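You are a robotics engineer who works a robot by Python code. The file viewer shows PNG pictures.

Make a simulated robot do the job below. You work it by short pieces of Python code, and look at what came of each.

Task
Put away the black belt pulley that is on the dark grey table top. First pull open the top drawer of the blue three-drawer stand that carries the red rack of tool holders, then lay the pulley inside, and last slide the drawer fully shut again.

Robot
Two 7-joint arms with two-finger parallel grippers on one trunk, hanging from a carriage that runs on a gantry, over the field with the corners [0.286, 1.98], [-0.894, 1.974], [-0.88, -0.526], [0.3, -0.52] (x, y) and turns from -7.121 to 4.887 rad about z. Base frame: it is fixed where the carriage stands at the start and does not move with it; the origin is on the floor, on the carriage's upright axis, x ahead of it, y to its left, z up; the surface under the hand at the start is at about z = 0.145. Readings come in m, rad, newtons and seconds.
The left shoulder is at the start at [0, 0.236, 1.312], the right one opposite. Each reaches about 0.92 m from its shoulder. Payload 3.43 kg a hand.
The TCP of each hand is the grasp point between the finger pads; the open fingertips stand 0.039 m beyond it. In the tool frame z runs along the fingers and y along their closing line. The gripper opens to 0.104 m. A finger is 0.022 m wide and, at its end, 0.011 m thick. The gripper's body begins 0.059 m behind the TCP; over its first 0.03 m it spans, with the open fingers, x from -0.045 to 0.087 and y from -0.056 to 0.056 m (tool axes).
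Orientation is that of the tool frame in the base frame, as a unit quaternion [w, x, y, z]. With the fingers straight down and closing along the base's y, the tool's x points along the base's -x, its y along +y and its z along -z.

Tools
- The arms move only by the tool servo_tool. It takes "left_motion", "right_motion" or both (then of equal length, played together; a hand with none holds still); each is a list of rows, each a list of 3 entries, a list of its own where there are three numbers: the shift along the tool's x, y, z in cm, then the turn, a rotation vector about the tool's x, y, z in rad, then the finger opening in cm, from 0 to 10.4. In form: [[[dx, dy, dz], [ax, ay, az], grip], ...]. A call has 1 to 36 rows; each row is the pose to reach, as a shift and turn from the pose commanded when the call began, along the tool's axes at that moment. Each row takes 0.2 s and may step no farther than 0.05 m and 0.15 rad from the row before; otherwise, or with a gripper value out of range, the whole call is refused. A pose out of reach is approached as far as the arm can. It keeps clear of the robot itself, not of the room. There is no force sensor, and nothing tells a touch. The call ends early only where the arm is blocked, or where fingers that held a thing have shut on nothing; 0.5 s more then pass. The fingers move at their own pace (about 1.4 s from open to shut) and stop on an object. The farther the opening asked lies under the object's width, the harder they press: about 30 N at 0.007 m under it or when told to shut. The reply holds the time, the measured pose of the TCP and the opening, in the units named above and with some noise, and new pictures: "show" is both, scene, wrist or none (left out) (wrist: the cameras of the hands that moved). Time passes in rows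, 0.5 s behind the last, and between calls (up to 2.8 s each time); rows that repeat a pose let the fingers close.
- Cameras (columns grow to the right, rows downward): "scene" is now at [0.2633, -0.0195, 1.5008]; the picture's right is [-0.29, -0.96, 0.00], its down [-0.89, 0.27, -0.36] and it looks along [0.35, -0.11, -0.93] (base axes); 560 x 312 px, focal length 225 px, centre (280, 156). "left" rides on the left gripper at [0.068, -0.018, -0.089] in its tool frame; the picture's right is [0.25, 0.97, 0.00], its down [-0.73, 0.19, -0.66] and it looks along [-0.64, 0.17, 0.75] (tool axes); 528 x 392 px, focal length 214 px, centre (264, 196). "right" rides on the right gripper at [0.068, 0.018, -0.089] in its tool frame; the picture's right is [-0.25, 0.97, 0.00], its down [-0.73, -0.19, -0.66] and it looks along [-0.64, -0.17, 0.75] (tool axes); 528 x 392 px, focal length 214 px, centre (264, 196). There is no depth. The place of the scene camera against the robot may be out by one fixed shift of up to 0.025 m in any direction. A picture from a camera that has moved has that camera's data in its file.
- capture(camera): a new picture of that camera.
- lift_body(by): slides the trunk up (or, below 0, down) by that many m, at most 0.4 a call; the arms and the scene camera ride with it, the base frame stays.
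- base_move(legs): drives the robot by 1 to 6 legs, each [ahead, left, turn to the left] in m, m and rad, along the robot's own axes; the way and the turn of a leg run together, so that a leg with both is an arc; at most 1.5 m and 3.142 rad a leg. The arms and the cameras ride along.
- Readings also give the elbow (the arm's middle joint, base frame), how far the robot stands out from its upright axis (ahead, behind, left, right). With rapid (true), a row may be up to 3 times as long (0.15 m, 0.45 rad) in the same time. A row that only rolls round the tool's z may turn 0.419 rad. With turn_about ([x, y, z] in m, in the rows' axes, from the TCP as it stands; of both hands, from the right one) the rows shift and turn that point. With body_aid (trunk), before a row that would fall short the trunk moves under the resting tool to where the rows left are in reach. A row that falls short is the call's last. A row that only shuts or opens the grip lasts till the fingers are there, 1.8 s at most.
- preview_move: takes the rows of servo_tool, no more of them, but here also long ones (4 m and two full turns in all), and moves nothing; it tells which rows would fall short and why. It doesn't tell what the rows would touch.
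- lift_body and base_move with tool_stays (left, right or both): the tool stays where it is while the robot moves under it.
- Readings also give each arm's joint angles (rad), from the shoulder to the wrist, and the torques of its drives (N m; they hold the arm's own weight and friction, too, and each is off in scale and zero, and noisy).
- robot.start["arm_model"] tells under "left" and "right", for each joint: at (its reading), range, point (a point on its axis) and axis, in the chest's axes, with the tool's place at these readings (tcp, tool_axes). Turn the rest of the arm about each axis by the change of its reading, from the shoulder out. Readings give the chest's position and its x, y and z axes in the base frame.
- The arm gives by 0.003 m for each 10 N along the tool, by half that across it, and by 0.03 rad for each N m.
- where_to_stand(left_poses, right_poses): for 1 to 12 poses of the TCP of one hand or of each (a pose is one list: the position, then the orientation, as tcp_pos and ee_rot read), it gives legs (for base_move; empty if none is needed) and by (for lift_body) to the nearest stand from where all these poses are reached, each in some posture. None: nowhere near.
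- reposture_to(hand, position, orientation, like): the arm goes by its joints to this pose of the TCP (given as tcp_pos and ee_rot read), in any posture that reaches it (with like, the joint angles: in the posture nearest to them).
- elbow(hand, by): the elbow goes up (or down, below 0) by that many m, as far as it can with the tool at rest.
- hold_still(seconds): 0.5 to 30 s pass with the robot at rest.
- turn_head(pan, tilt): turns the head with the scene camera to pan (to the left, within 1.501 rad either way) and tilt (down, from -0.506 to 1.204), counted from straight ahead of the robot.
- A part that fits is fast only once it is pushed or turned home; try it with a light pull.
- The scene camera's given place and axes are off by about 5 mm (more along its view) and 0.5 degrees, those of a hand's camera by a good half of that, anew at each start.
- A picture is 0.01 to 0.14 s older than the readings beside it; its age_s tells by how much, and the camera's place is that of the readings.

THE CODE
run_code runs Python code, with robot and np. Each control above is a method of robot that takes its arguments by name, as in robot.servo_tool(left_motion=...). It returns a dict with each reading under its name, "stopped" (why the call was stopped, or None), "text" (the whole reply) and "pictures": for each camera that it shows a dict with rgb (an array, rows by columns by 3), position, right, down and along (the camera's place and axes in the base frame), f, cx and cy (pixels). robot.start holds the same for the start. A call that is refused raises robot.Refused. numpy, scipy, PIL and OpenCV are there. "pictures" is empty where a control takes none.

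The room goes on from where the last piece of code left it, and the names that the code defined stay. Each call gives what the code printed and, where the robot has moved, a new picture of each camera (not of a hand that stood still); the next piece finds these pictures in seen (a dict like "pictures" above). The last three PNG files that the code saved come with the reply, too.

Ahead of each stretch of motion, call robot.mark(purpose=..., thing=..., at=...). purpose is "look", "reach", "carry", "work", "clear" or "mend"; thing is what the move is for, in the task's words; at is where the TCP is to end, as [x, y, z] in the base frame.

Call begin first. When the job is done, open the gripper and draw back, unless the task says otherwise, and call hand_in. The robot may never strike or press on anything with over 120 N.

Request:
begin()

```text
The code runs in /workdir/runs/start0.
t: 0.0
left_tcp_pos: [0.3303, -0.0189, 1.0616]
left_ee_rot: [0.0, 0.0, 1.0, 0.0]
left_grip_width: 0.1037
left_joint angles: [-0.66, -0.607, 1.66, 1.009, 1.295, -2.861, 1.955]
left_joint torques: [1.45, 10.02, 16.89, 10.18, 0.0, 0.21, -0.06]
left_elbow: [0.054, 0.1946, 1.133]
right_tcp_pos: [0.3537, -0.5331, 1.0083]
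right_ee_rot: [0.0, 0.0, 1.0, -0.001]
right_grip_width: 0.1041
right_joint angles: [0.7, -0.22, 1.091, 1.189, 1.847, 2.861, 1.148]
right_joint torques: [-2.87, 19.53, 18.8, 10.12, 0.16, 0.18, -0.21]
right_elbow: [0.087, -0.3072, 1.079]
trunk travel left (down, up): [-0.325, 0.315]
robot x, y, heading: [-0.0012, 0.0006, -0.002]
stands out: [0.415, 0.162, 0.378, 0.6]
chest position: [0.0013, -0.0003, 1.3127]
chest axes: [[1.0, 0.0, 0.0], [0.0, 1.0, 0.0], [0.0, 0.0, 1.0]]
head pan, tilt: [-0.298, 1.201]
at 0 s; pictures: scene, right, left
```

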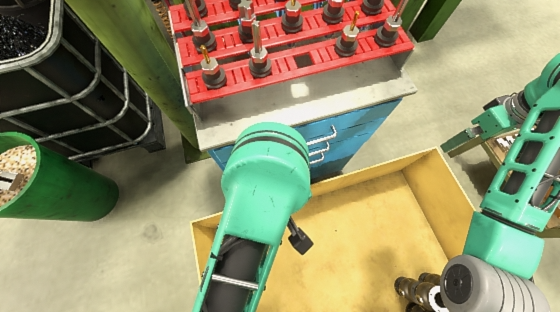

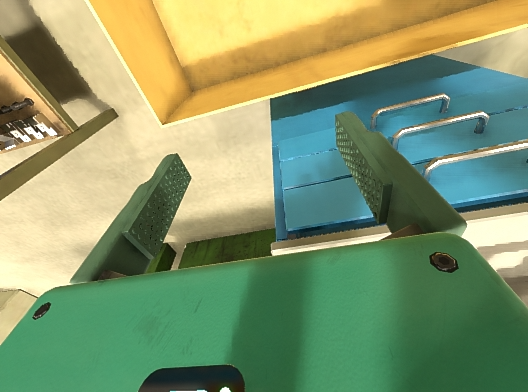

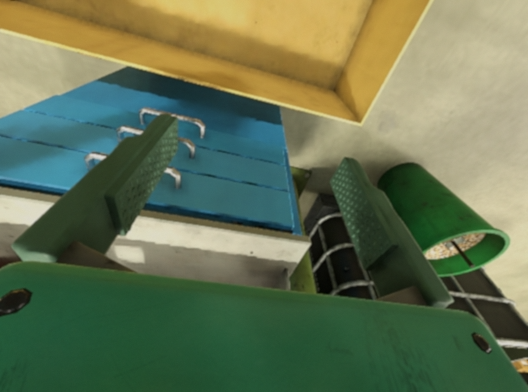

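```python
import json
from PIL import Image
print(robot.start.keys())
print(robot.start["text"])
print(robot.start["arm_model"])
for k,p in robot.start["pictures"].items():
    print(k,{a:b for a,b in p.items() if a!='rgb'})
def save(p,name,s=2,box=None):
    im=Image.fromarray(np.asarray(p['rgb']).astype(np.uint8))
    if box: im=im.crop(box)
    im=im.resize((int(im.width*s),int(im.height*s)),Image.LANCZOS); im.save(name)
S0=robot.start['pictures']
save(S0['scene'],'a.png',2.5)
```

```text
dict_keys(['stopped', 'text', 't', 'left_tcp_pos', 'left_ee_rot', 'left_grip_width', 'left_joint angles', 'left_joint torques', 'left_elbow', 'right_tcp_pos', 'right_ee_rot', 'right_grip_width', 'right_joint angles', 'right_joint torques', 'right_elbow', 'trunk travel left (down, up)', 'robot x, y, heading', 'stands out', 'chest position', 'chest axes', 'head pan, tilt', 'pictures', 'arm_model'])
t: 0.0
left_tcp_pos: [0.3303, -0.0189, 1.0616]
left_ee_rot: [0.0, 0.0, 1.0, 0.0]
left_grip_width: 0.1037
left_joint angles: [-0.66, -0.607, 1.66, 1.009, 1.295, -2.861, 1.955]
left_joint torques: [1.45, 10.02, 16.89, 10.18, 0.0, 0.21, -0.06]
left_elbow: [0.054, 0.1946, 1.133]
right_tcp_pos: [0.3537, -0.5331, 1.0083]
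right_ee_rot: [0.0, 0.0, 1.0, -0.001]
right_grip_width: 0.1041
right_joint angles: [0.7, -0.22, 1.091, 1.189, 1.847, 2.861, 1.148]
right_joint torques: [-2.87, 19.53, 18.8, 10.12, 0.16, 0.18, -0.21]
right_elbow: [0.087, -0.3072, 1.079]
trunk travel left (down, up): [-0.325, 0.315]
robot x, y, heading: [-0.0012, 0.0006, -0.002]
stands out: [0.415, 0.162, 0.378, 0.6]
chest position: [0.0013, -0.0003, 1.3127]
chest axes: [[1.0, 0.0, 0.0], [0.0, 1.0, 0.0], [0.0, 0.0, 1.0]]
head pan, tilt: [-0.298, 1.201]
{'left': {'at': [-0.66008, -0.60807, 1.65998, 1.00897, 1.29451, -2.86007, 1.95459], 'range': [[-1.8675, 1.8675], [-1.15192, 2.16421], [-0.45379, 1.65806], [0.03491, 2.56563], [-2.86234, 2.86234], [-2.86234, 2.86234], [-3.00197, 3.00197]], 'point': [[0.0, 0.2359, 0.1028], [0.0, 0.2359, 0.0], [-0.073, 0.2925, -0.1327], [0.0527, 0.195, -0.1803], [0.1506, 0.119, -0.1567], [0.3291, -0.0195, -0.0361], [0.3291, -0.0195, -0.1061]], 'axis': [[0.0, 0.0, 1.0], [-0.6131, -0.79, 0.0], [-0.6131, -0.79, 0.0], [-0.6131, -0.79, 0.0], [-0.697, 0.5409, -0.4708], [-0.8032, 0.3245, 0.4995], [-0.0006, 0.0004, 1.0]], 'slides': [False, False, False, False, False, False, False], 'tcp': [0.3292, -0.0196, -0.2506], 'tool_axes': [[-1.0, 0.0, -0.0006], [0.0, 1.0, -0.0003], [0.0006, -0.0004, -1.0]]}, 'right': {'at': [0.69988, -0.21939, 1.09118, 1.18874, 1.84726, 2.86007, 1.14755], 'range': [[-1.8675, 1.8675], [-1.15192, 2.16421], [-0.45379, 1.65806], [0.03491, 2.56563], [-2.86234, 2.86234], [-2.86234, 2.86234], [-3.00197, 3.00197]], 'point': [[0.0, -0.2359, 0.1028], [0.0, -0.2359, 0.0], [-0.0269, -0.2132, -0.1578], [0.0862, -0.3085, -0.2331], [0.1811, -0.3884, -0.2096], [0.354, -0.5339, -0.0891], [0.354, -0.5339, -0.1591]], 'axis': [[0.0, 0.0, -1.0], [-0.6441, -0.765, 0.0], [-0.6441, -0.765, 0.0], [-0.6441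, -0.765, 0.0], [0.675, -0.5683, 0.4704], [0.7896, -0.3559, -0.4998], [0.0004, 0.0, -1.0]], 'slides': [False, False, False, False, False, False, False], 'tcp': [0.3541, -0.5339, -0.3036], 'tool_axes': [[-1.0, 0.0003, -0.0004], [0.0003, 1.0, 0.0], [0.0004, 0.0, -1.0]]}}
scene {'position': array([ 0.2633, -0.0195,  1.5008]), 'right': array([-0.2944, -0.9557,  0.    ]), 'down': array([-0.8907,  0.2744, -0.3624]), 'along': array([ 0.3463, -0.1067, -0.932 ]), 'f': 225.3, 'cx': 280.0, 'cy': 156.0, 'age_s': 0.05}
right {'position': array([ 0.285 , -0.5155,  1.0962]), 'right': array([2.535e-01, 9.673e-01, 4.000e-04]), 'down': array([ 0.7283, -0.1911,  0.6581]), 'along': array([ 0.6368, -0.1665, -0.7529]), 'f': 213.6, 'cx': 264.0, 'cy': 196.0, 'age_s': 0.054}
left {'position': array([ 0.2613, -0.0373,  1.1498]), 'right': array([-2.541e-01,  9.672e-01,  5.000e-04]), 'down': array([0.7277, 0.1909, 0.6588]), 'along': array([ 0.6371,  0.1678, -0.7523]), 'f': 213.6, 'cx': 264.0, 'cy': 196.0, 'age_s': 0.044}
at 0 s; pictures: a.png
```

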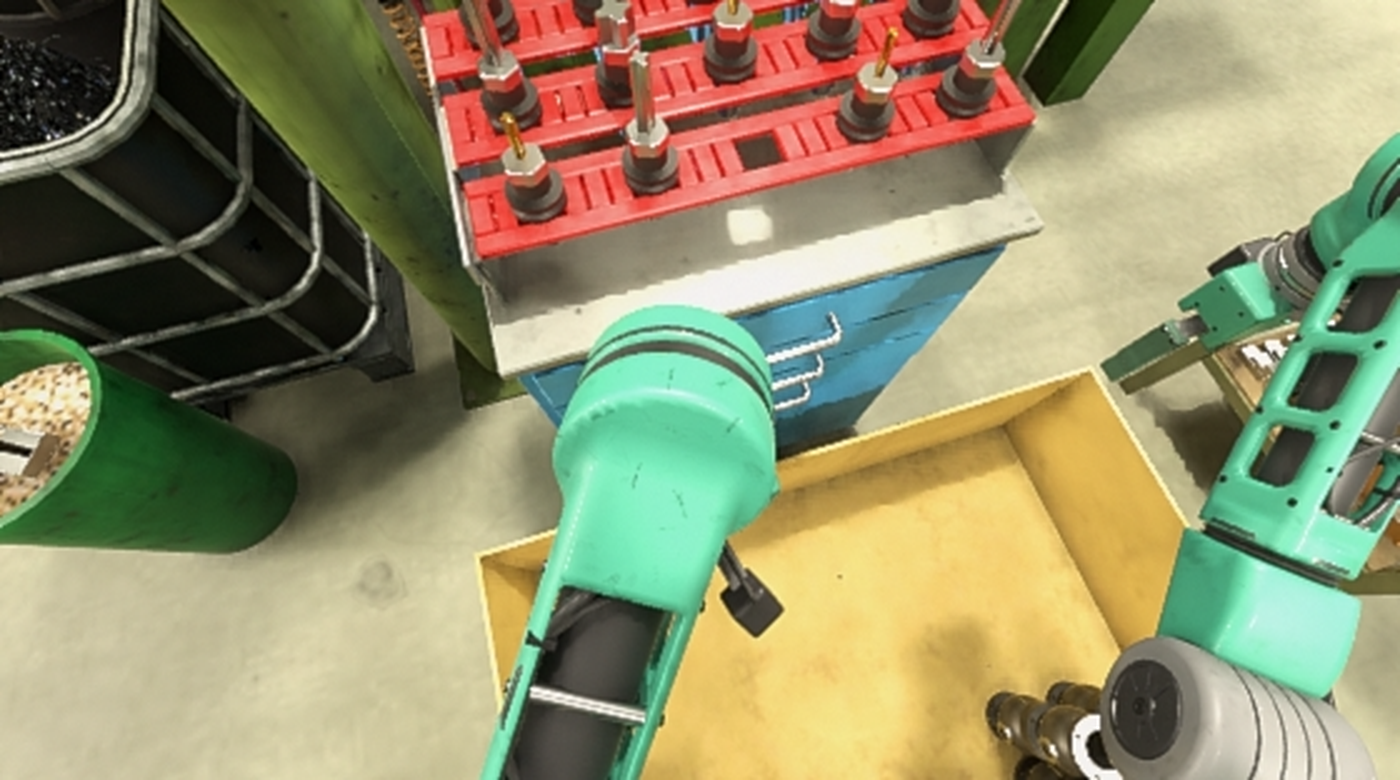

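```python
robot.mark(purpose="look", thing="dark grey table top with the black belt pulley", at=[0.3303,-0.0189,1.0616])
r=robot.turn_head(pan=1.45,tilt=0.6)
print(r['text'])
P1=r['pictures']['scene']; print({a:b for a,b in P1.items() if a!='rgb'})
save(P1,'a.png',2.5)
```

```text
t: 2.2
left_tcp_pos: [0.3303, -0.0189, 1.0616]
left_ee_rot: [0.0, 0.0, 1.0, 0.0]
left_grip_width: 0.1037
left_joint angles: [-0.66, -0.607, 1.66, 1.009, 1.295, -2.861, 1.955]
left_joint torques: [1.49, 9.97, 16.75, 10.15, -0.08, 0.2, -0.01]
left_elbow: [0.054, 0.1946, 1.133]
right_tcp_pos: [0.3537, -0.5331, 1.0083]
right_ee_rot: [0.0, 0.0, 1.0, -0.001]
right_grip_width: 0.1041
right_joint angles: [0.7, -0.22, 1.091, 1.189, 1.847, 2.861, 1.147]
right_joint torques: [-3.6, 19.89, 18.47, 9.67, 0.1, 0.21, -0.2]
right_elbow: [0.087, -0.3072, 1.079]
trunk travel left (down, up): [-0.325, 0.315]
robot x, y, heading: [-0.0012, 0.0006, -0.002]
stands out: [0.415, 0.162, 0.378, 0.6]
chest position: [0.0013, -0.0003, 1.3127]
chest axes: [[1.0, 0.0, 0.0], [0.0, 1.0, 0.0], [0.0, 0.0, 1.0]]
head pan, tilt: [1.45, 0.6]
{'position': array([0.2134, 0.1111, 1.5558]), 'right': array([ 0.9928, -0.1196,  0.    ]), 'down': array([-0.0676, -0.5608, -0.8252]), 'along': array([ 0.0987,  0.8193, -0.5649]), 'f': 225.3, 'cx': 280.0, 'cy': 156.0, 'age_s': 0.029}
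at 2 s; pictures: scene, a.png
```

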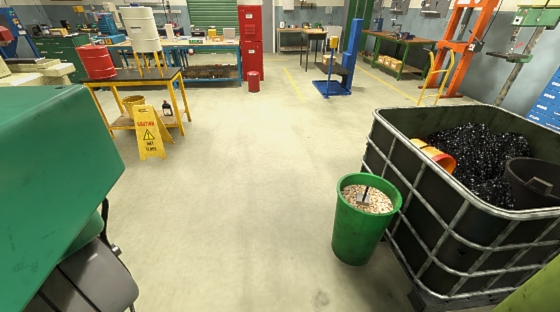

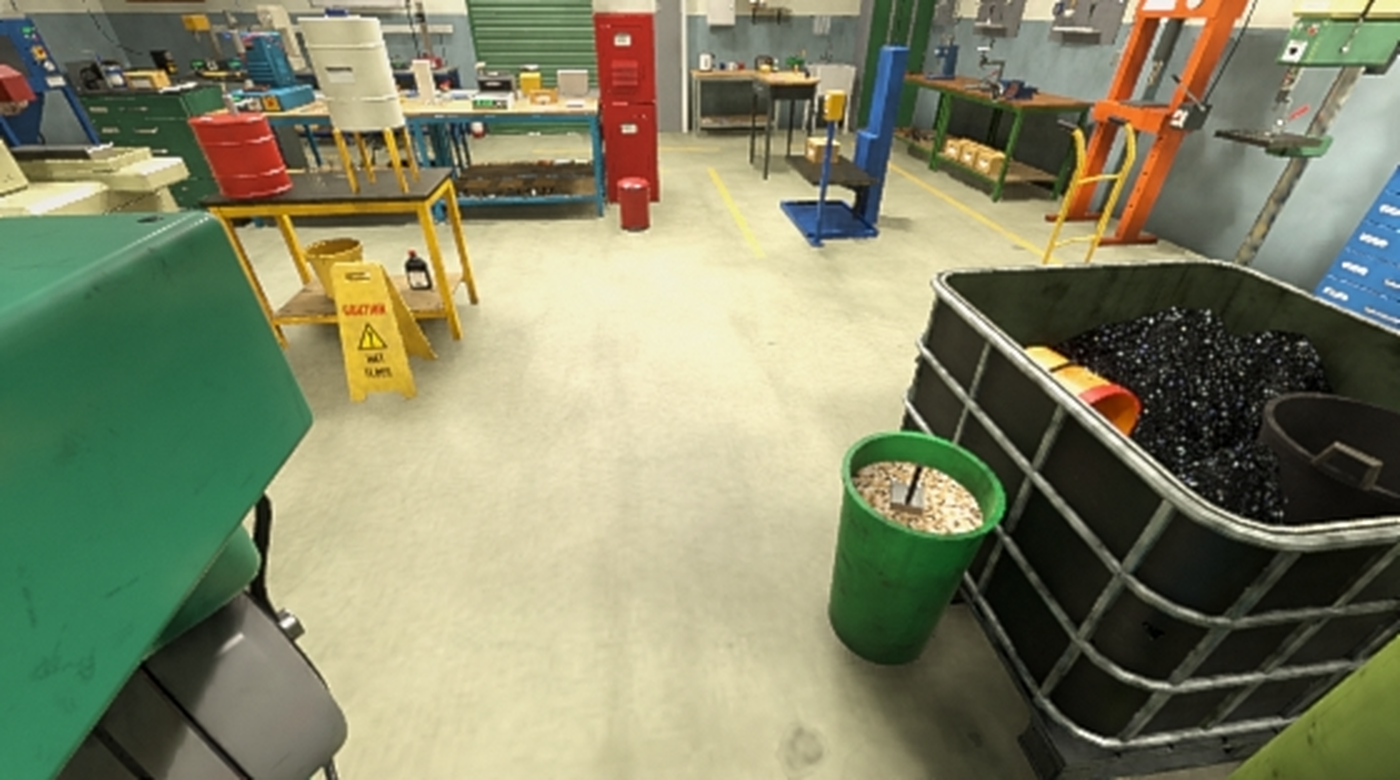

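```python
def ray(p,u,v):
    d=np.array(p['along'])+np.array(p['right'])*(u-p['cx'])/p['f']+np.array(p['down'])*(v-p['cy'])/p['f']
    return np.array(p['position'],float),d/np.linalg.norm(d)
def onz(p,u,v,z):
    o,d=ray(p,u,v); return o+d*(z-o[2])/d[2]
def proj(p,X):
    d=np.array(X)-np.array(p['position']); a=d@np.array(p['along'])
    return np.array([p['cx']+p['f']*(d@np.array(p['right']))/a,p['cy']+p['f']*(d@np.array(p['down']))/a])
def tri(obs):
    A=np.zeros((3,3));b=np.zeros(3)
    for p,u,v in obs:
        o,d=ray(p,u,v);M=np.eye(3)-np.outer(d,d);A+=M;b+=M@o
    X=np.linalg.solve(A,b)
    return X,[np.round(proj(p,X)-[u,v],1) for p,u,v in obs]
np.set_printoptions(precision=4,suppress=True)
save(P1,'a.png',7,(40,0,220,130))
print(onz(P1,183,135,0),onz(P1,190,121,0),onz(P1,115,139,0))
```

```text
[-0.8146  3.054   0.    ] [-0.8104  3.5105  0.    ] [-1.7158  3.0492  0.    ]
at 2 s; pictures: a.png
```

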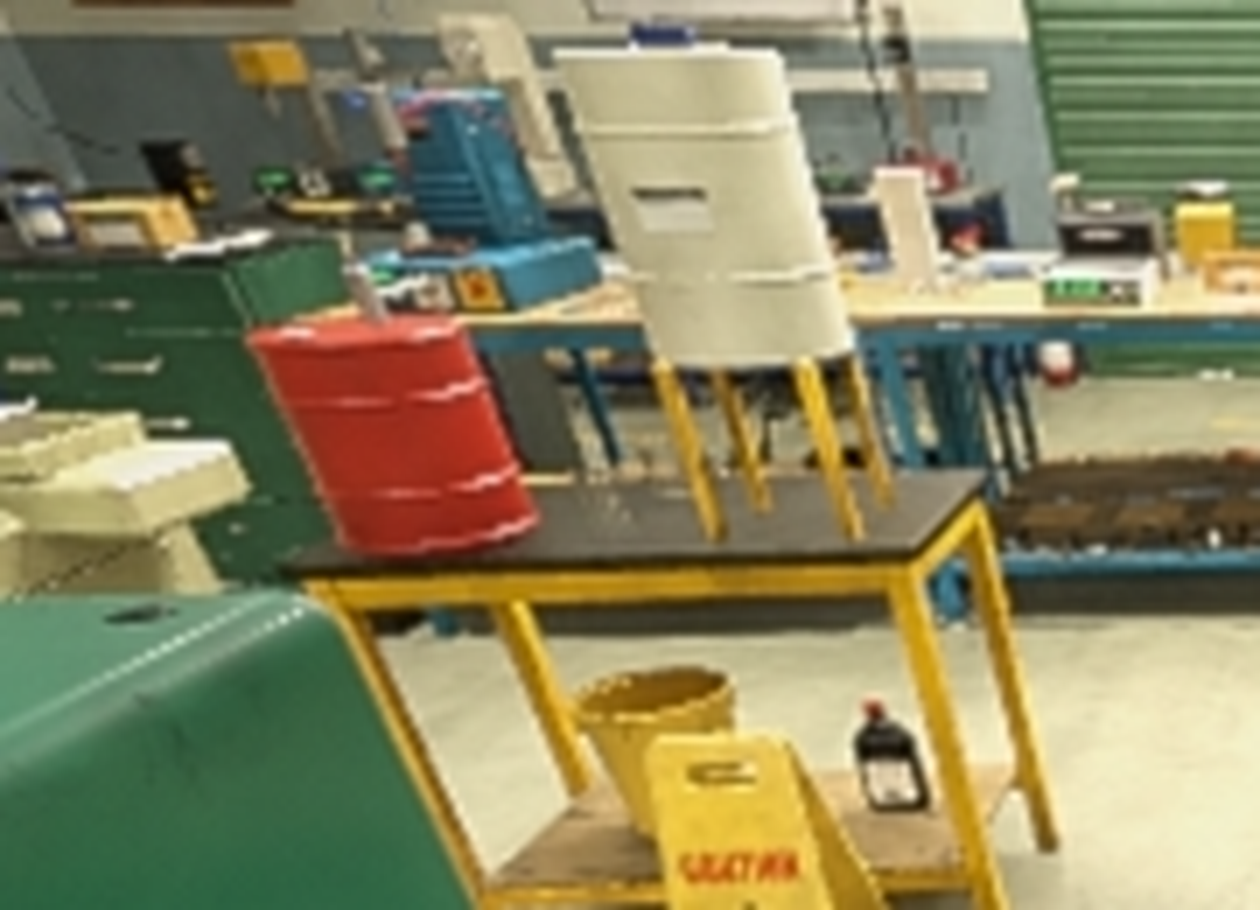

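```python
r=robot.turn_head(pan=-1.45,tilt=0.7)
P2=r['pictures']['scene']; print({a:b for a,b in P2.items() if a!='rgb'})
save(P2,'a.png',2.5)
```

```text
{'position': array([ 0.2127, -0.1061,  1.5451]), 'right': array([-0.9929, -0.119 ,  0.    ]), 'down': array([-0.0765,  0.6385, -0.7658]), 'along': array([ 0.0912, -0.7604, -0.6431]), 'f': 225.3, 'cx': 280.0, 'cy': 156.0, 'age_s': 0.037}
at 5 s; pictures: scene, a.png
```

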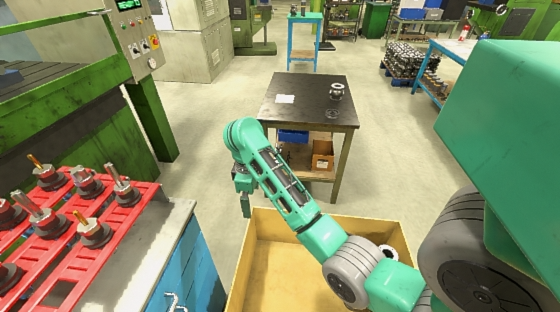

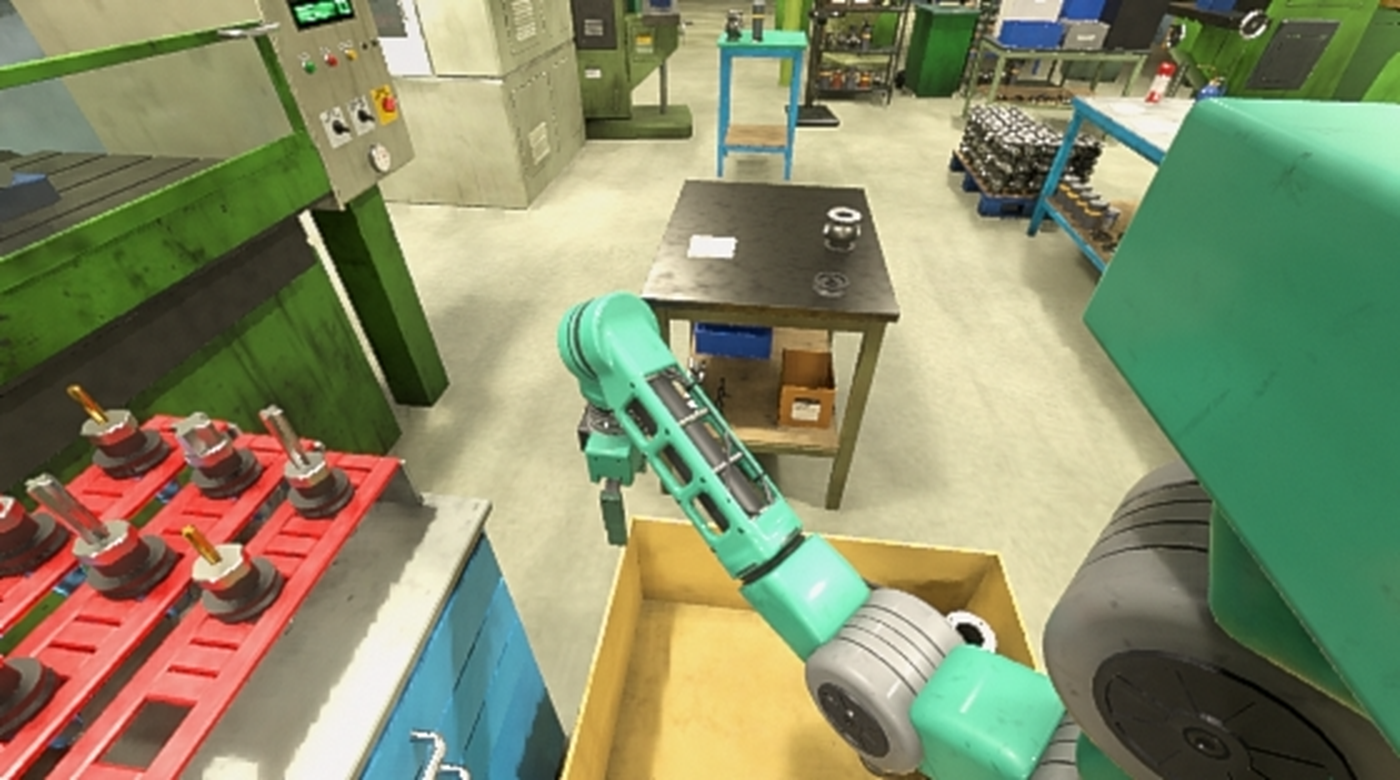

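```python
save(P2,'a.png',10,(250,60,370,140))
print('leg',onz(P2,333,202,0))
for z in (0.7,0.75,0.8,0.85,0.9):
    print(z,onz(P2,359.5,126,z),onz(P2,257,119,z),onz(P2,332,113.5,z),onz(P2,336,97,z))
save(S0['right'],'b.png',4,(260,30,528,270))
save(S0['left'],'c.png',4,(0,50,330,290))
```

```text
leg [-0.0926 -1.3779  0.    ]
0.7 [-0.1761 -1.492   0.7   ] [ 0.5478 -1.4997  0.7   ] [ 0.0033 -1.6455  0.7   ] [-0.0462 -1.9339  0.7   ]
0.75 [-0.1531 -1.41    0.75  ] [ 0.528  -1.4173  0.75  ] [ 0.0157 -1.5544  0.75  ] [-0.0308 -1.8258  0.75  ]
0.8 [-0.1301 -1.328   0.8   ] [ 0.5081 -1.3348  0.8   ] [ 0.0281 -1.4634  0.8   ] [-0.0155 -1.7176  0.8   ]
0.85 [-0.1071 -1.246   0.85  ] [ 0.4883 -1.2524  0.85  ] [ 0.0405 -1.3723  0.85  ] [-0.0002 -1.6095  0.85  ]
0.9 [-0.0841 -1.164   0.9   ] [ 0.4685 -1.1699  0.9   ] [ 0.0529 -1.2812  0.9   ] [ 0.0151 -1.5014  0.9   ]
at 5 s; pictures: a.png, b.png, c.png
```

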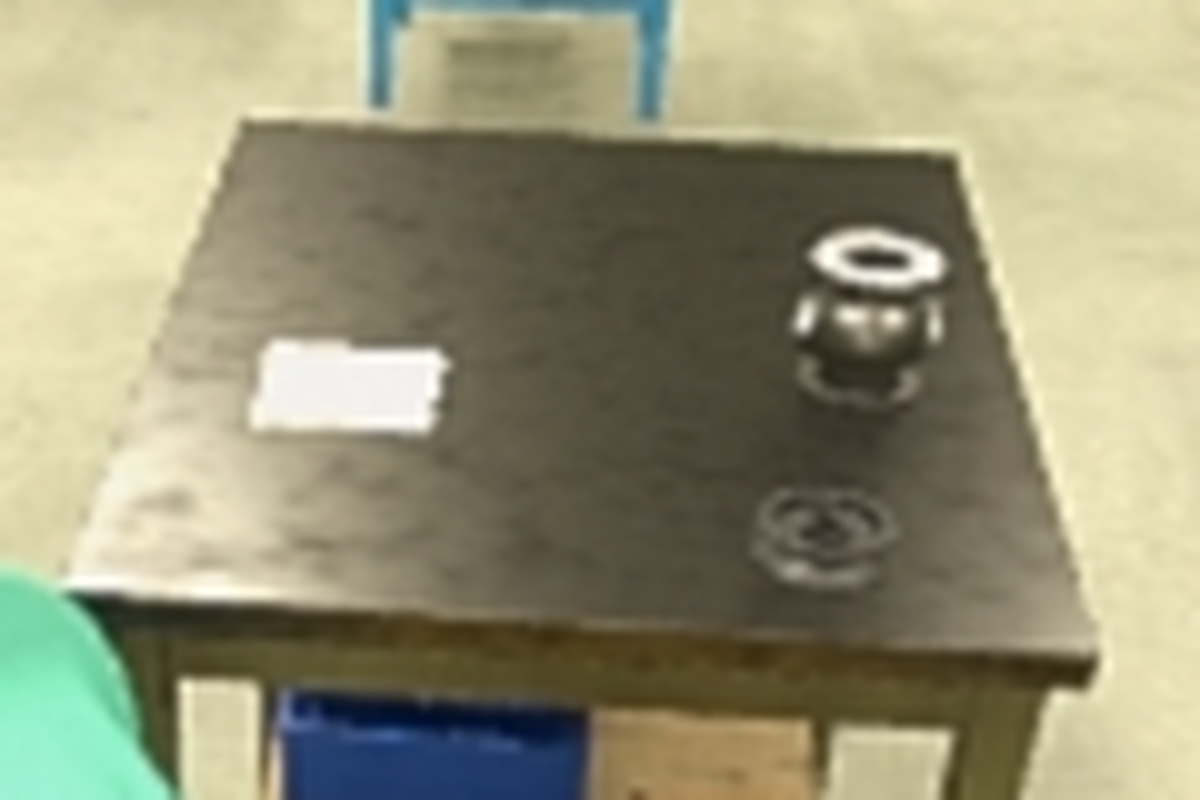

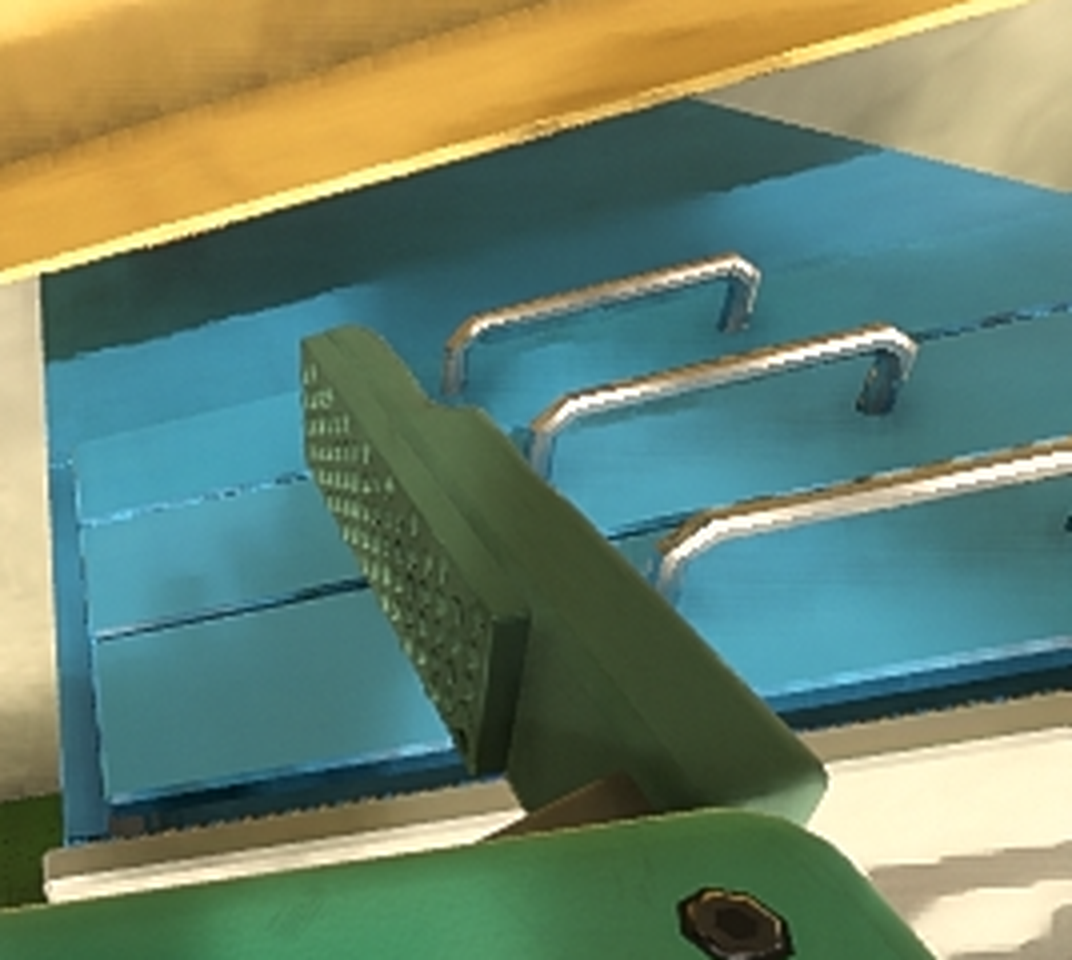

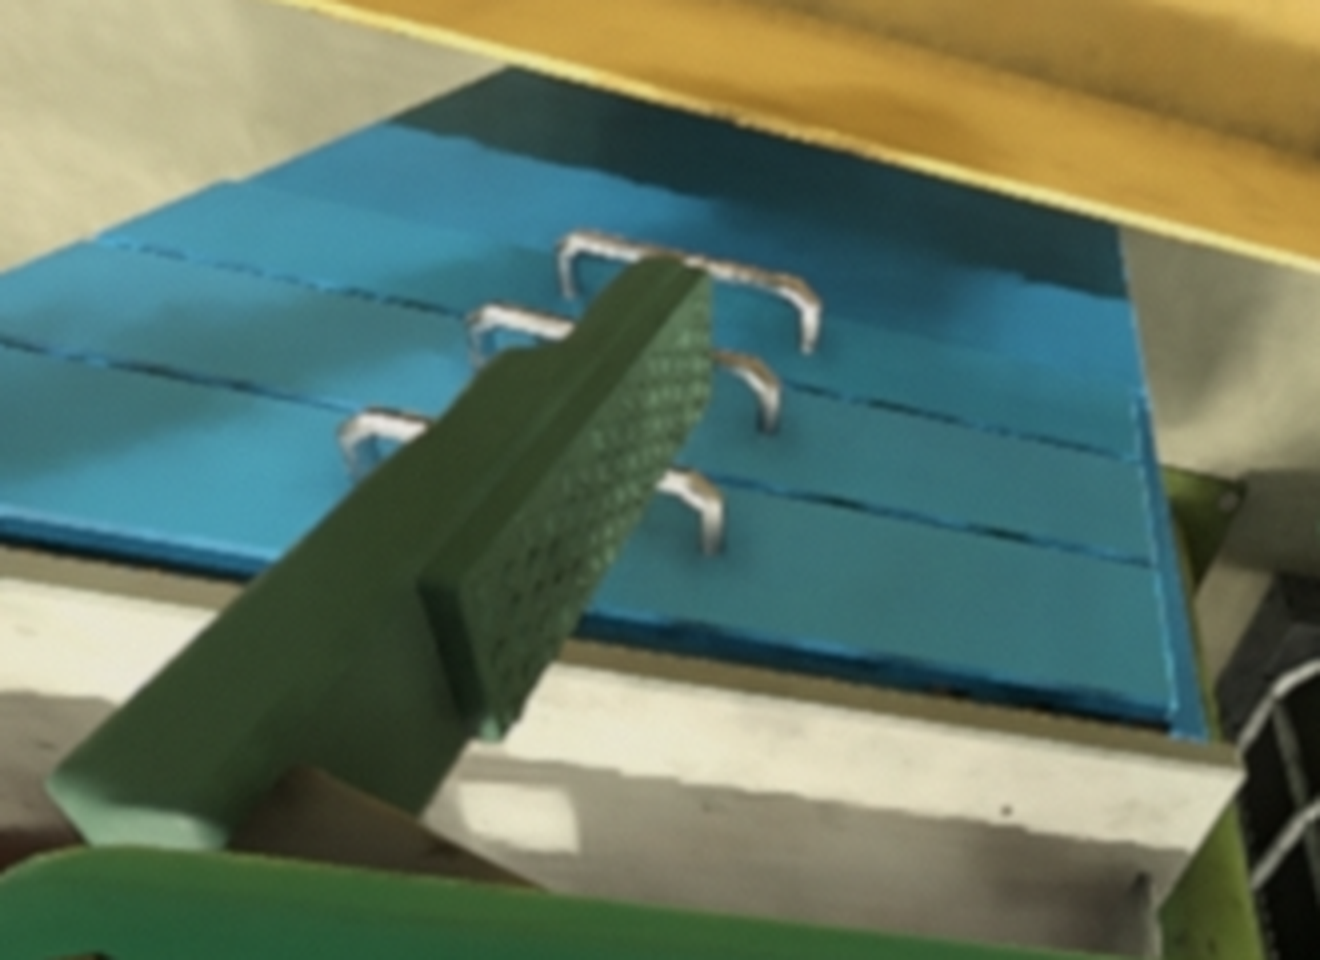

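```python
R0,L0,C0=S0['right'],S0['left'],S0['scene']
rr=lambda u,v:(R0,260+u/4,30+v/4); ll=lambda u,v:(L0,u/4,50+v/4); cc=lambda u,v:(C0,u/2.5,v/2.5); pp=lambda u,v:(P2,u/2.5,v/2.5)
print('bot +y base',tri([rr(735,325),ll(808,350)]))
print('bot -y base',tri([rr(452,395),ll(568,297)]))
print('bot +y corner',tri([rr(742,268),ll(808,288)]))
print('bot -y corner',tri([rr(463,332),ll(570,243)]))
print('mid +y base',tri([rr(875,405),ll(768,432)]))
print('mid +y corner',tri([rr(897,342),ll(764,372)]))
print('mid -y corner',tri([rr(553,417),ll(481,317)]))
print('top -y corner',tri([rr(688,542),ll(357,424)]),tri([rr(688,542),ll(357,424),cc(838,338),pp(439,742)]))
print('plate -y',tri([rr(47,880),cc(1042,226),pp(491,503)]))
print('plate +y',tri([ll(1243,773),cc(499,373)]))
def onx(p,u,v,x):
    o,d=ray(p,u,v); return o+d*(x-o[0])/d[0]
print('bin corner -y',tri([(R0,163,125),cc(1092,367),pp(633,518)]))
print('bin corner +y',tri([(L0,361,123),cc(477,555)]))
```

```text
bot +y base (array([ 0.5776, -0.1398,  0.5703]), [array([0. , 0.6]), array([ 0.1, -0.4])])
bot -y base (array([ 0.5796, -0.3036,  0.5714]), [array([0. , 0.4]), array([ 0. , -0.4])])
bot +y corner (array([ 0.5383, -0.1441,  0.5668]), [array([-0. , -1.7]), array([-0.2,  1.4])])
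bot -y corner (array([ 0.5406, -0.2991,  0.5694]), [array([0. , 0.6]), array([ 0. , -0.5])])
mid +y base (array([ 0.5777, -0.1402,  0.6834]), [array([0. , 0.8]), array([ 0.1, -0.6])])
mid +y corner (array([ 0.5397, -0.1444,  0.6841]), [array([-0.1, -0.9]), array([-0.1,  0.8])])
mid -y corner (array([ 0.5408, -0.2994,  0.6864]), [array([0. , 0.6]), array([ 0.1, -0.5])])
top -y corner (array([ 0.5414, -0.2987,  0.8016]), [array([0.1, 0.8]), array([ 0.1, -0.6])]) (array([ 0.5412, -0.3026,  0.8039]), [array([-1.7,  2. ]), array([-3. , -0.6]), array([-0.4, -0.3]), array([0.4, 2.4])])
plate -y (array([ 0.5739, -0.5806,  0.8958]), [array([-1.5,  2.2]), array([0.2, 0.5]), array([-0.3,  1.1])])
plate +y (array([0.5729, 0.1331, 0.8982]), [array([-2.9,  0.7]), array([-1.4,  1.4])])
bin corner -y (array([ 0.4465, -0.8391,  0.5417]), [array([-0.3,  2. ]), array([0.5, 0.5]), array([0.1, 0.8])])
bin corner +y (array([0.4527, 0.3258, 0.4902]), [array([-1.9,  1.9]), array([-0.4,  1.8])])
at 5 s; pictures: none, as the robot has not moved
```

```python
from scipy.spatial.transform import Rotation as Rot, Slerp
def q2R(q): return Rot.from_quat([q[1],q[2],q[3],q[0]]).as_matrix()
def R2q(R):
    q=Rot.from_matrix(R).as_quat(); return [float(q[3]),float(q[0]),float(q[1]),float(q[2])]
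def frame(z,x):
    z=np.array(z,float);z/=np.linalg.norm(z);x=np.array(x,float);x-=z*(x@z);x/=np.linalg.norm(x)
    return np.column_stack([x,np.cross(z,x),z])
for nm,o in [('top drawer -y top',rr(108,800)),('-y bottom',rr(97,640)),('+y top',ll(1170,710)),('+y bottom',ll(1152,565))]:
    print(nm,onx(*o,0.579))
print('post',onz(P2,178,157,0))
AM=robot.start['arm_model']
def fk(h,q):
    m=AM[h];T=np.eye(4);pts=[]
    for i in range(7):
        a=np.array(m['axis'][i]);a=a/np.linalg.norm(a);p=np.array(m['point'][i])
        pts.append(T[:3,:3]@p+T[:3,3])
        R=Rot.from_rotvec(a*(q[i]-m['at'][i])).as_matrix();Ti=np.eye(4);Ti[:3,:3]=R;Ti[:3,3]=p-R@p;T=T@Ti
    return T[:3,:3]@np.array(m['tcp'])+T[:3,3],T[:3,:3]@np.array(m['tool_axes']).T,np.array(pts)
best=0
for q3 in np.linspace(-0.45,1.65,30):
  for q4 in np.linspace(0.035,1,30):
    _,_,pts=fk('right',[0,0,q3,q4,0,0,0]);d=np.linalg.norm(pts[5]-pts[1])
    if d>best:best=d;bq=(q3,q4)
print(best,bq)
a=np.radians(40)
for sx in (1,-1):
    Rh=frame([np.cos(a),0,-np.sin(a)],[0,sx,0])
    lp=[[0.53,-0.222,0.805]+R2q(Rh),[0.28,-0.222,0.805]+R2q(Rh)]
    for lean in (0,10,20,30):
        l=np.radians(lean)
        Rp=frame([0,-np.sin(l),-np.cos(l)],[0,1,0])
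        rp=[[0.028,-1.47,0.835]+R2q(Rp),[0.47,-0.40,0.81,0,0,1,0]]
        print(sx,lean,robot.where_to_stand(left_poses=lp,right_poses=rp)['text'])
```

```text
top drawer -y top [ 0.579  -0.5505  0.8519]
-y bottom [ 0.579  -0.5474  0.7421]
+y top [0.579  0.108  0.8569]
+y bottom [0.579  0.1087 0.7385]
post [ 1.5042 -1.7879  0.    ]
0.7061414385274078 (np.float64(-0.23275862068965517), np.float64(0.33448275862068966))
1 0 legs: None
by: None
1 10 legs: None
by: None
1 20 legs: [[-0.0775, -0.5219, 0.0], [0.0, 0.0, 0.262]]
by: -0.3
1 30 legs: [[-0.0775, -0.5219, 0.0], [0.0, 0.0, 0.262]]
by: -0.3
-1 0 legs: None
by: None
-1 10 legs: None
by: None
-1 20 legs: [[-0.0775, -0.5219, 0.0], [0.0, 0.0, 0.262]]
by: -0.3
-1 30 legs: [[-0.0775, -0.5219, 0.0], [0.0, 0.0, 0.262]]
by: -0.3
at 5 s; pictures: scene
```

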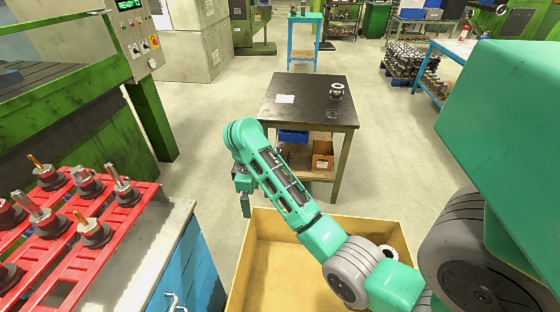

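```python
from scipy.optimize import least_squares
def ik(h,p,R,chest,q0):
    lim=np.array(AM[h]['range']);q0=np.clip(q0,lim[:,0]+1e-4,lim[:,1]-1e-4)
    def f(q):
        a,b,_=fk(h,q)
        return np.r_[(a+chest-p)*100,Rot.from_matrix(b@R.T).as_rotvec()*20,(q-q0)*0.05]
    s=least_squares(f,q0,bounds=(lim[:,0],lim[:,1]));return s.x,np.linalg.norm(s.fun[:6])
def follow(h,wps,chest,q0,n=8):
    q=np.array(q0);p0,R0_,_=fk(h,q);p0=p0+chest
    for p,R in wps:
        sl=Slerp([0,1],Rot.from_matrix([R0_,R]));em=0
        for t in np.linspace(0,1,n+1)[1:]:
            q,e=ik(h,p0+(np.array(p)-p0)*t,sl(t).as_matrix(),chest,q);em=max(em,e)
        p0,R0_=np.array(p),R
        pts=fk(h,q)[2]+chest
        print('  ',h,np.round(q,2),'err',round(em,2),'elbow',np.round(pts[3],2),'d',round(np.linalg.norm(pts[5]-pts[1]),3))
ch=np.array([-0.08,-0.52,1.19])
for tilt in (20,35):
  a=np.radians(tilt)
  for sx in (1,-1):
    Rh=frame([np.cos(a),0,-np.sin(a)],[0,sx,0]);print(tilt,sx)
    follow('left',[([0.42,-0.222,0.85],Rh),([0.52,-0.222,0.81],Rh),([0.25,-0.222,0.81],Rh)],ch,AM['left']['at'])
l=np.radians(20)
Rp=frame([0,-np.sin(l),-np.cos(l)],[0,1,0]);Rd=frame([np.sin(l),0,-np.cos(l)],[-1,0,0])
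follow('right',[([0.03,-1.42,0.95],Rp),([0.03,-1.46,0.825],Rp),([0.03,-1.40,0.98],Rp),([0.47,-0.42,0.97],Rd),([0.47,-0.42,0.80],Rd)],ch,AM['right']['at'])
```

```text
20 1
   left [ 0.21 -0.55  0.39  1.92  0.53 -0.68 -1.77] err 0.0 elbow [-0.15 -0.3   0.89] d 0.405
   left [ 0.15 -0.21  0.34  1.56  0.46 -0.57 -1.76] err 0.0 elbow [-0.06 -0.28  0.88] d 0.507
   left [ 0.45 -0.96  0.13  2.3   1.17 -0.58 -2.55] err 0.0 elbow [-0.28 -0.38  0.96] d 0.338
20 -1
   left [ 0.21 -0.7   0.65  1.77  0.54 -0.63  1.33] err 0.0 elbow [-0.15 -0.3   0.9 ] d 0.405
   left [ 0.15 -0.33  0.59  1.39  0.47 -0.53  1.35] err 0.0 elbow [-0.06 -0.28  0.89] d 0.507
   left [ 0.45 -1.07  0.31  2.2   1.2  -0.57  0.55] err 0.0 elbow [-0.28 -0.38  0.97] d 0.338
35 1
   left [ 0.19 -0.47  0.45  1.92  0.5  -1.13 -1.48] err 0.0 elbow [-0.12 -0.29  0.88] d 0.395
   left [ 0.15 -0.14  0.38  1.56  0.42 -1.   -1.49] err 0.0 elbow [-0.03 -0.28  0.88] d 0.5
   left [ 0.38 -0.98  0.27  2.33  0.7  -0.87 -1.92] err 0.0 elbow [-0.28 -0.36  0.95] d 0.306
35 -1
   left [ 0.19 -0.66  0.79  1.72  0.48 -1.06  1.62] err 0.0 elbow [-0.12 -0.29  0.91] d 0.395
   left [ 0.15 -0.29  0.7   1.35  0.41 -0.94  1.62] err 0.0 elbow [-0.03 -0.28  0.9 ] d 0.5
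   left [ 0.38 -1.15  0.54  2.19  0.71 -0.82  1.17] err 0.0 elbow [-0.28 -0.36  0.97] d 0.306
   right [1.39 0.63 0.38 1.06 2.34 2.14 2.57] err 0.0 elbow [-0.03 -1.    1.  ] d 0.602
   right [1.4  0.77 0.13 0.83 2.58 1.66 2.81] err 0.0 elbow [-0.03 -1.01  1.  ] d 0.661
   right [1.38 0.57 0.47 1.11 2.25 2.28 2.48] err 0.0 elbow [-0.03 -1.    1.01] d 0.581
   right [-0.61  0.55  0.51  1.07  2.09  2.31  2.82] err 0.0 elbow [ 0.12 -0.62  1.01] d 0.583
   right [-0.6   0.71 -0.23  1.38  2.34  1.95  3.  ] err 1.94 elbow [ 0.1  -0.64  0.94] d 0.612
at 5 s; pictures: none, as the robot has not moved
```

```python
robot.mark(purpose="reach", thing="top drawer of the blue three-drawer stand", at=[0.52,-0.222,0.81])
r=robot.base_move(legs=[[-0.14,-0.52,0]])
print(r['text'])
P3=r['pictures']['scene']; print({a:b for a,b in P3.items() if a!='rgb'})
save(P3,'a.png',2.5)
```

```text
t: 8.1
left_tcp_pos: [0.1903, -0.5431, 1.0616]
left_ee_rot: [0.001, -0.002, 1.0, -0.001]
left_grip_width: 0.1037
left_joint angles: [-0.66, -0.607, 1.66, 1.009, 1.293, -2.861, 1.955]
left_joint torques: [1.81, 10.08, 16.88, 9.99, -0.08, 0.11, 0.01]
left_elbow: [-0.0895, -0.3289, 1.1319]
right_tcp_pos: [0.2157, -1.0564, 1.0088]
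right_ee_rot: [0.001, -0.002, 1.0, -0.001]
right_grip_width: 0.1041
right_joint angles: [0.7, -0.22, 1.091, 1.189, 1.848, 2.861, 1.147]
right_joint torques: [-3.14, 19.55, 18.4, 9.39, 0.12, 0.39, -0.2]
right_elbow: [-0.0538, -0.8311, 1.0795]
trunk travel left (down, up): [-0.325, 0.315]
robot x, y, heading: [-0.1438, -0.5245, 0.007]
stands out: [0.415, 0.162, 0.377, 0.602]
chest position: [-0.1414, -0.5237, 1.3122]
chest axes: [[1.0, 0.003, 0.0001], [-0.003, 1.0, -0.0013], [-0.0001, 0.0013, 1.0]]
head pan, tilt: [-1.452, 0.698]
{'position': array([ 0.0728, -0.6288,  1.5453]), 'right': array([-0.9925, -0.1219,  0.0001]), 'down': array([-0.0784,  0.6373, -0.7666]), 'along': array([ 0.0934, -0.7609, -0.6421]), 'f': 225.3, 'cx': 280.0, 'cy': 156.0, 'age_s': 0.052}
at 8 s; pictures: scene, right, left, a.png
```

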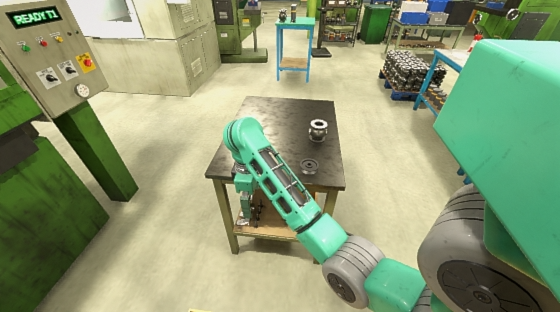

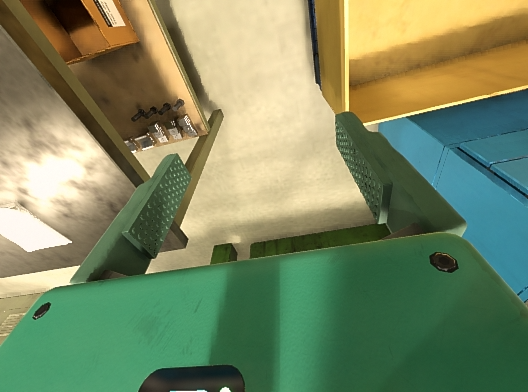

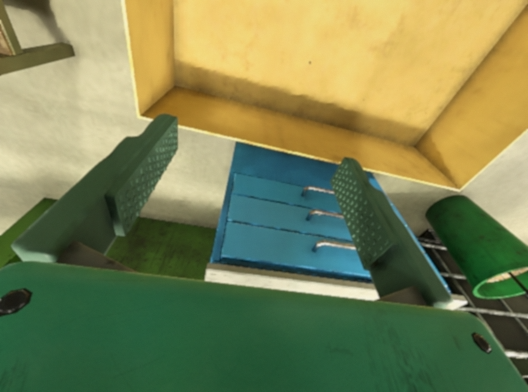

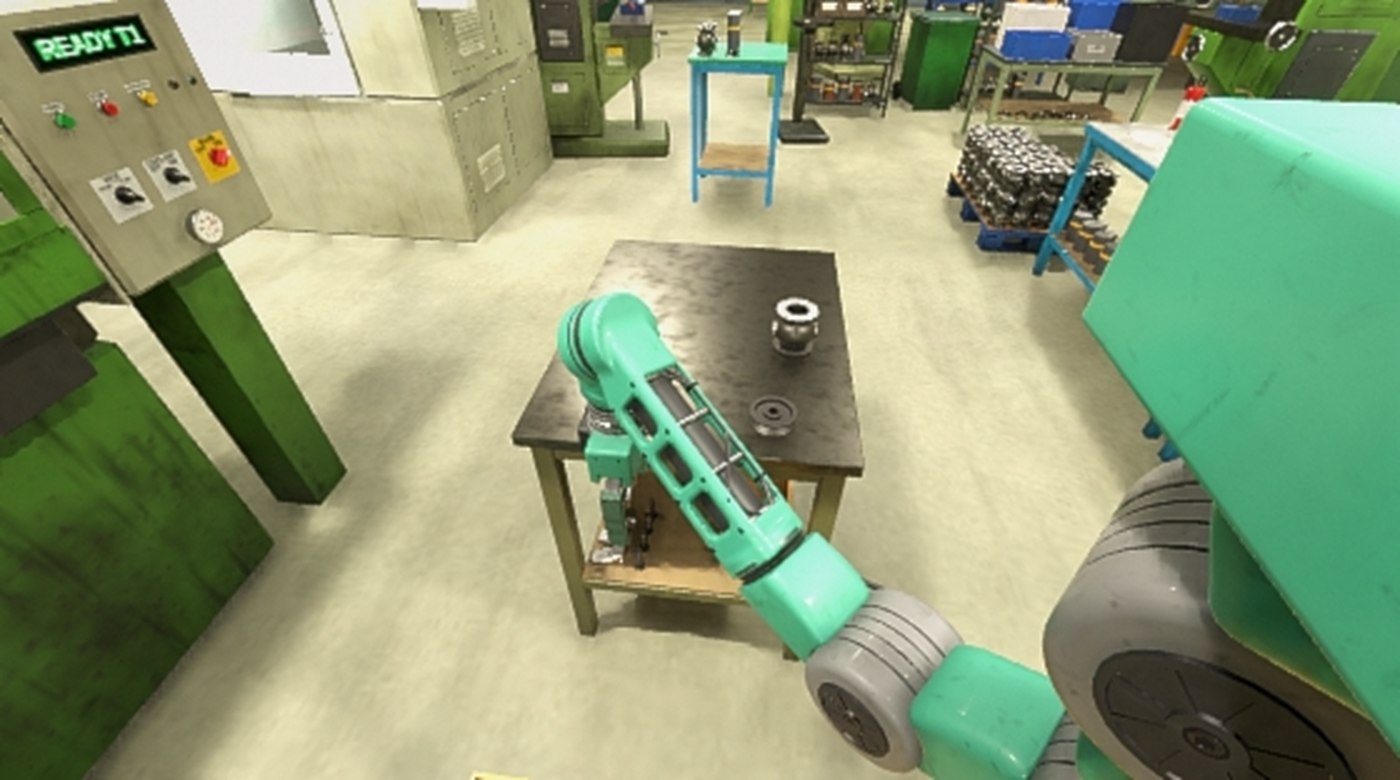

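```python
R1,L1=seen['right'],seen['left']
def avg(cam,n=5):
    ps=[robot.capture(camera=cam)['pictures'][cam] for _ in range(n)]
    p=dict(ps[-1]);p['rgb']=np.mean([np.asarray(x['rgb'],float) for x in ps],0);return p
save(P3,'a.png',16,(285,145,355,200))
p3=lambda u,v:(P3,u/2.5,v/2.5)
print(tri([(P2,359.7,125.3),p3(863,466)]))
print(tri([(P2,256.3,119),p3(512,438)]))
print(tri([(P2,274.4,72),p3(616,240)]))
print(tri([(P2,345.7,75.4),p3(834,253)]))
print('pulley',tri([(P2,332.6,112.8),p3(773,412)]))
print(tri([(P2,256.3,119),p3(512,438),(R1,184,249)]))
save(L1,'b.png',5,(190,130,400,310))
```

```text
(array([-0.1331, -1.3415,  0.797 ]), [array([-0.2, -0. ]), array([0.2, 0. ])])
(array([ 0.5104, -1.3257,  0.8051]), [array([0., 0.]), array([-0., -0.])])
(array([ 0.5117, -2.1593,  0.8091]), [array([-0.1, -0.2]), array([0.2, 0.2])])
(array([-0.1306, -2.1712,  0.8009]), [array([-0.2, -0.1]), array([0.2, 0.1])])
pulley (array([ 0.0297, -1.4415,  0.818 ]), [array([-0.3, -0.1]), array([0.3, 0.2])])
(array([ 0.5111, -1.3279,  0.8025]), [array([-0. ,  0.2]), array([0.1, 0. ]), array([-0.2,  0.6])])
at 8 s; pictures: a.png, b.png
```

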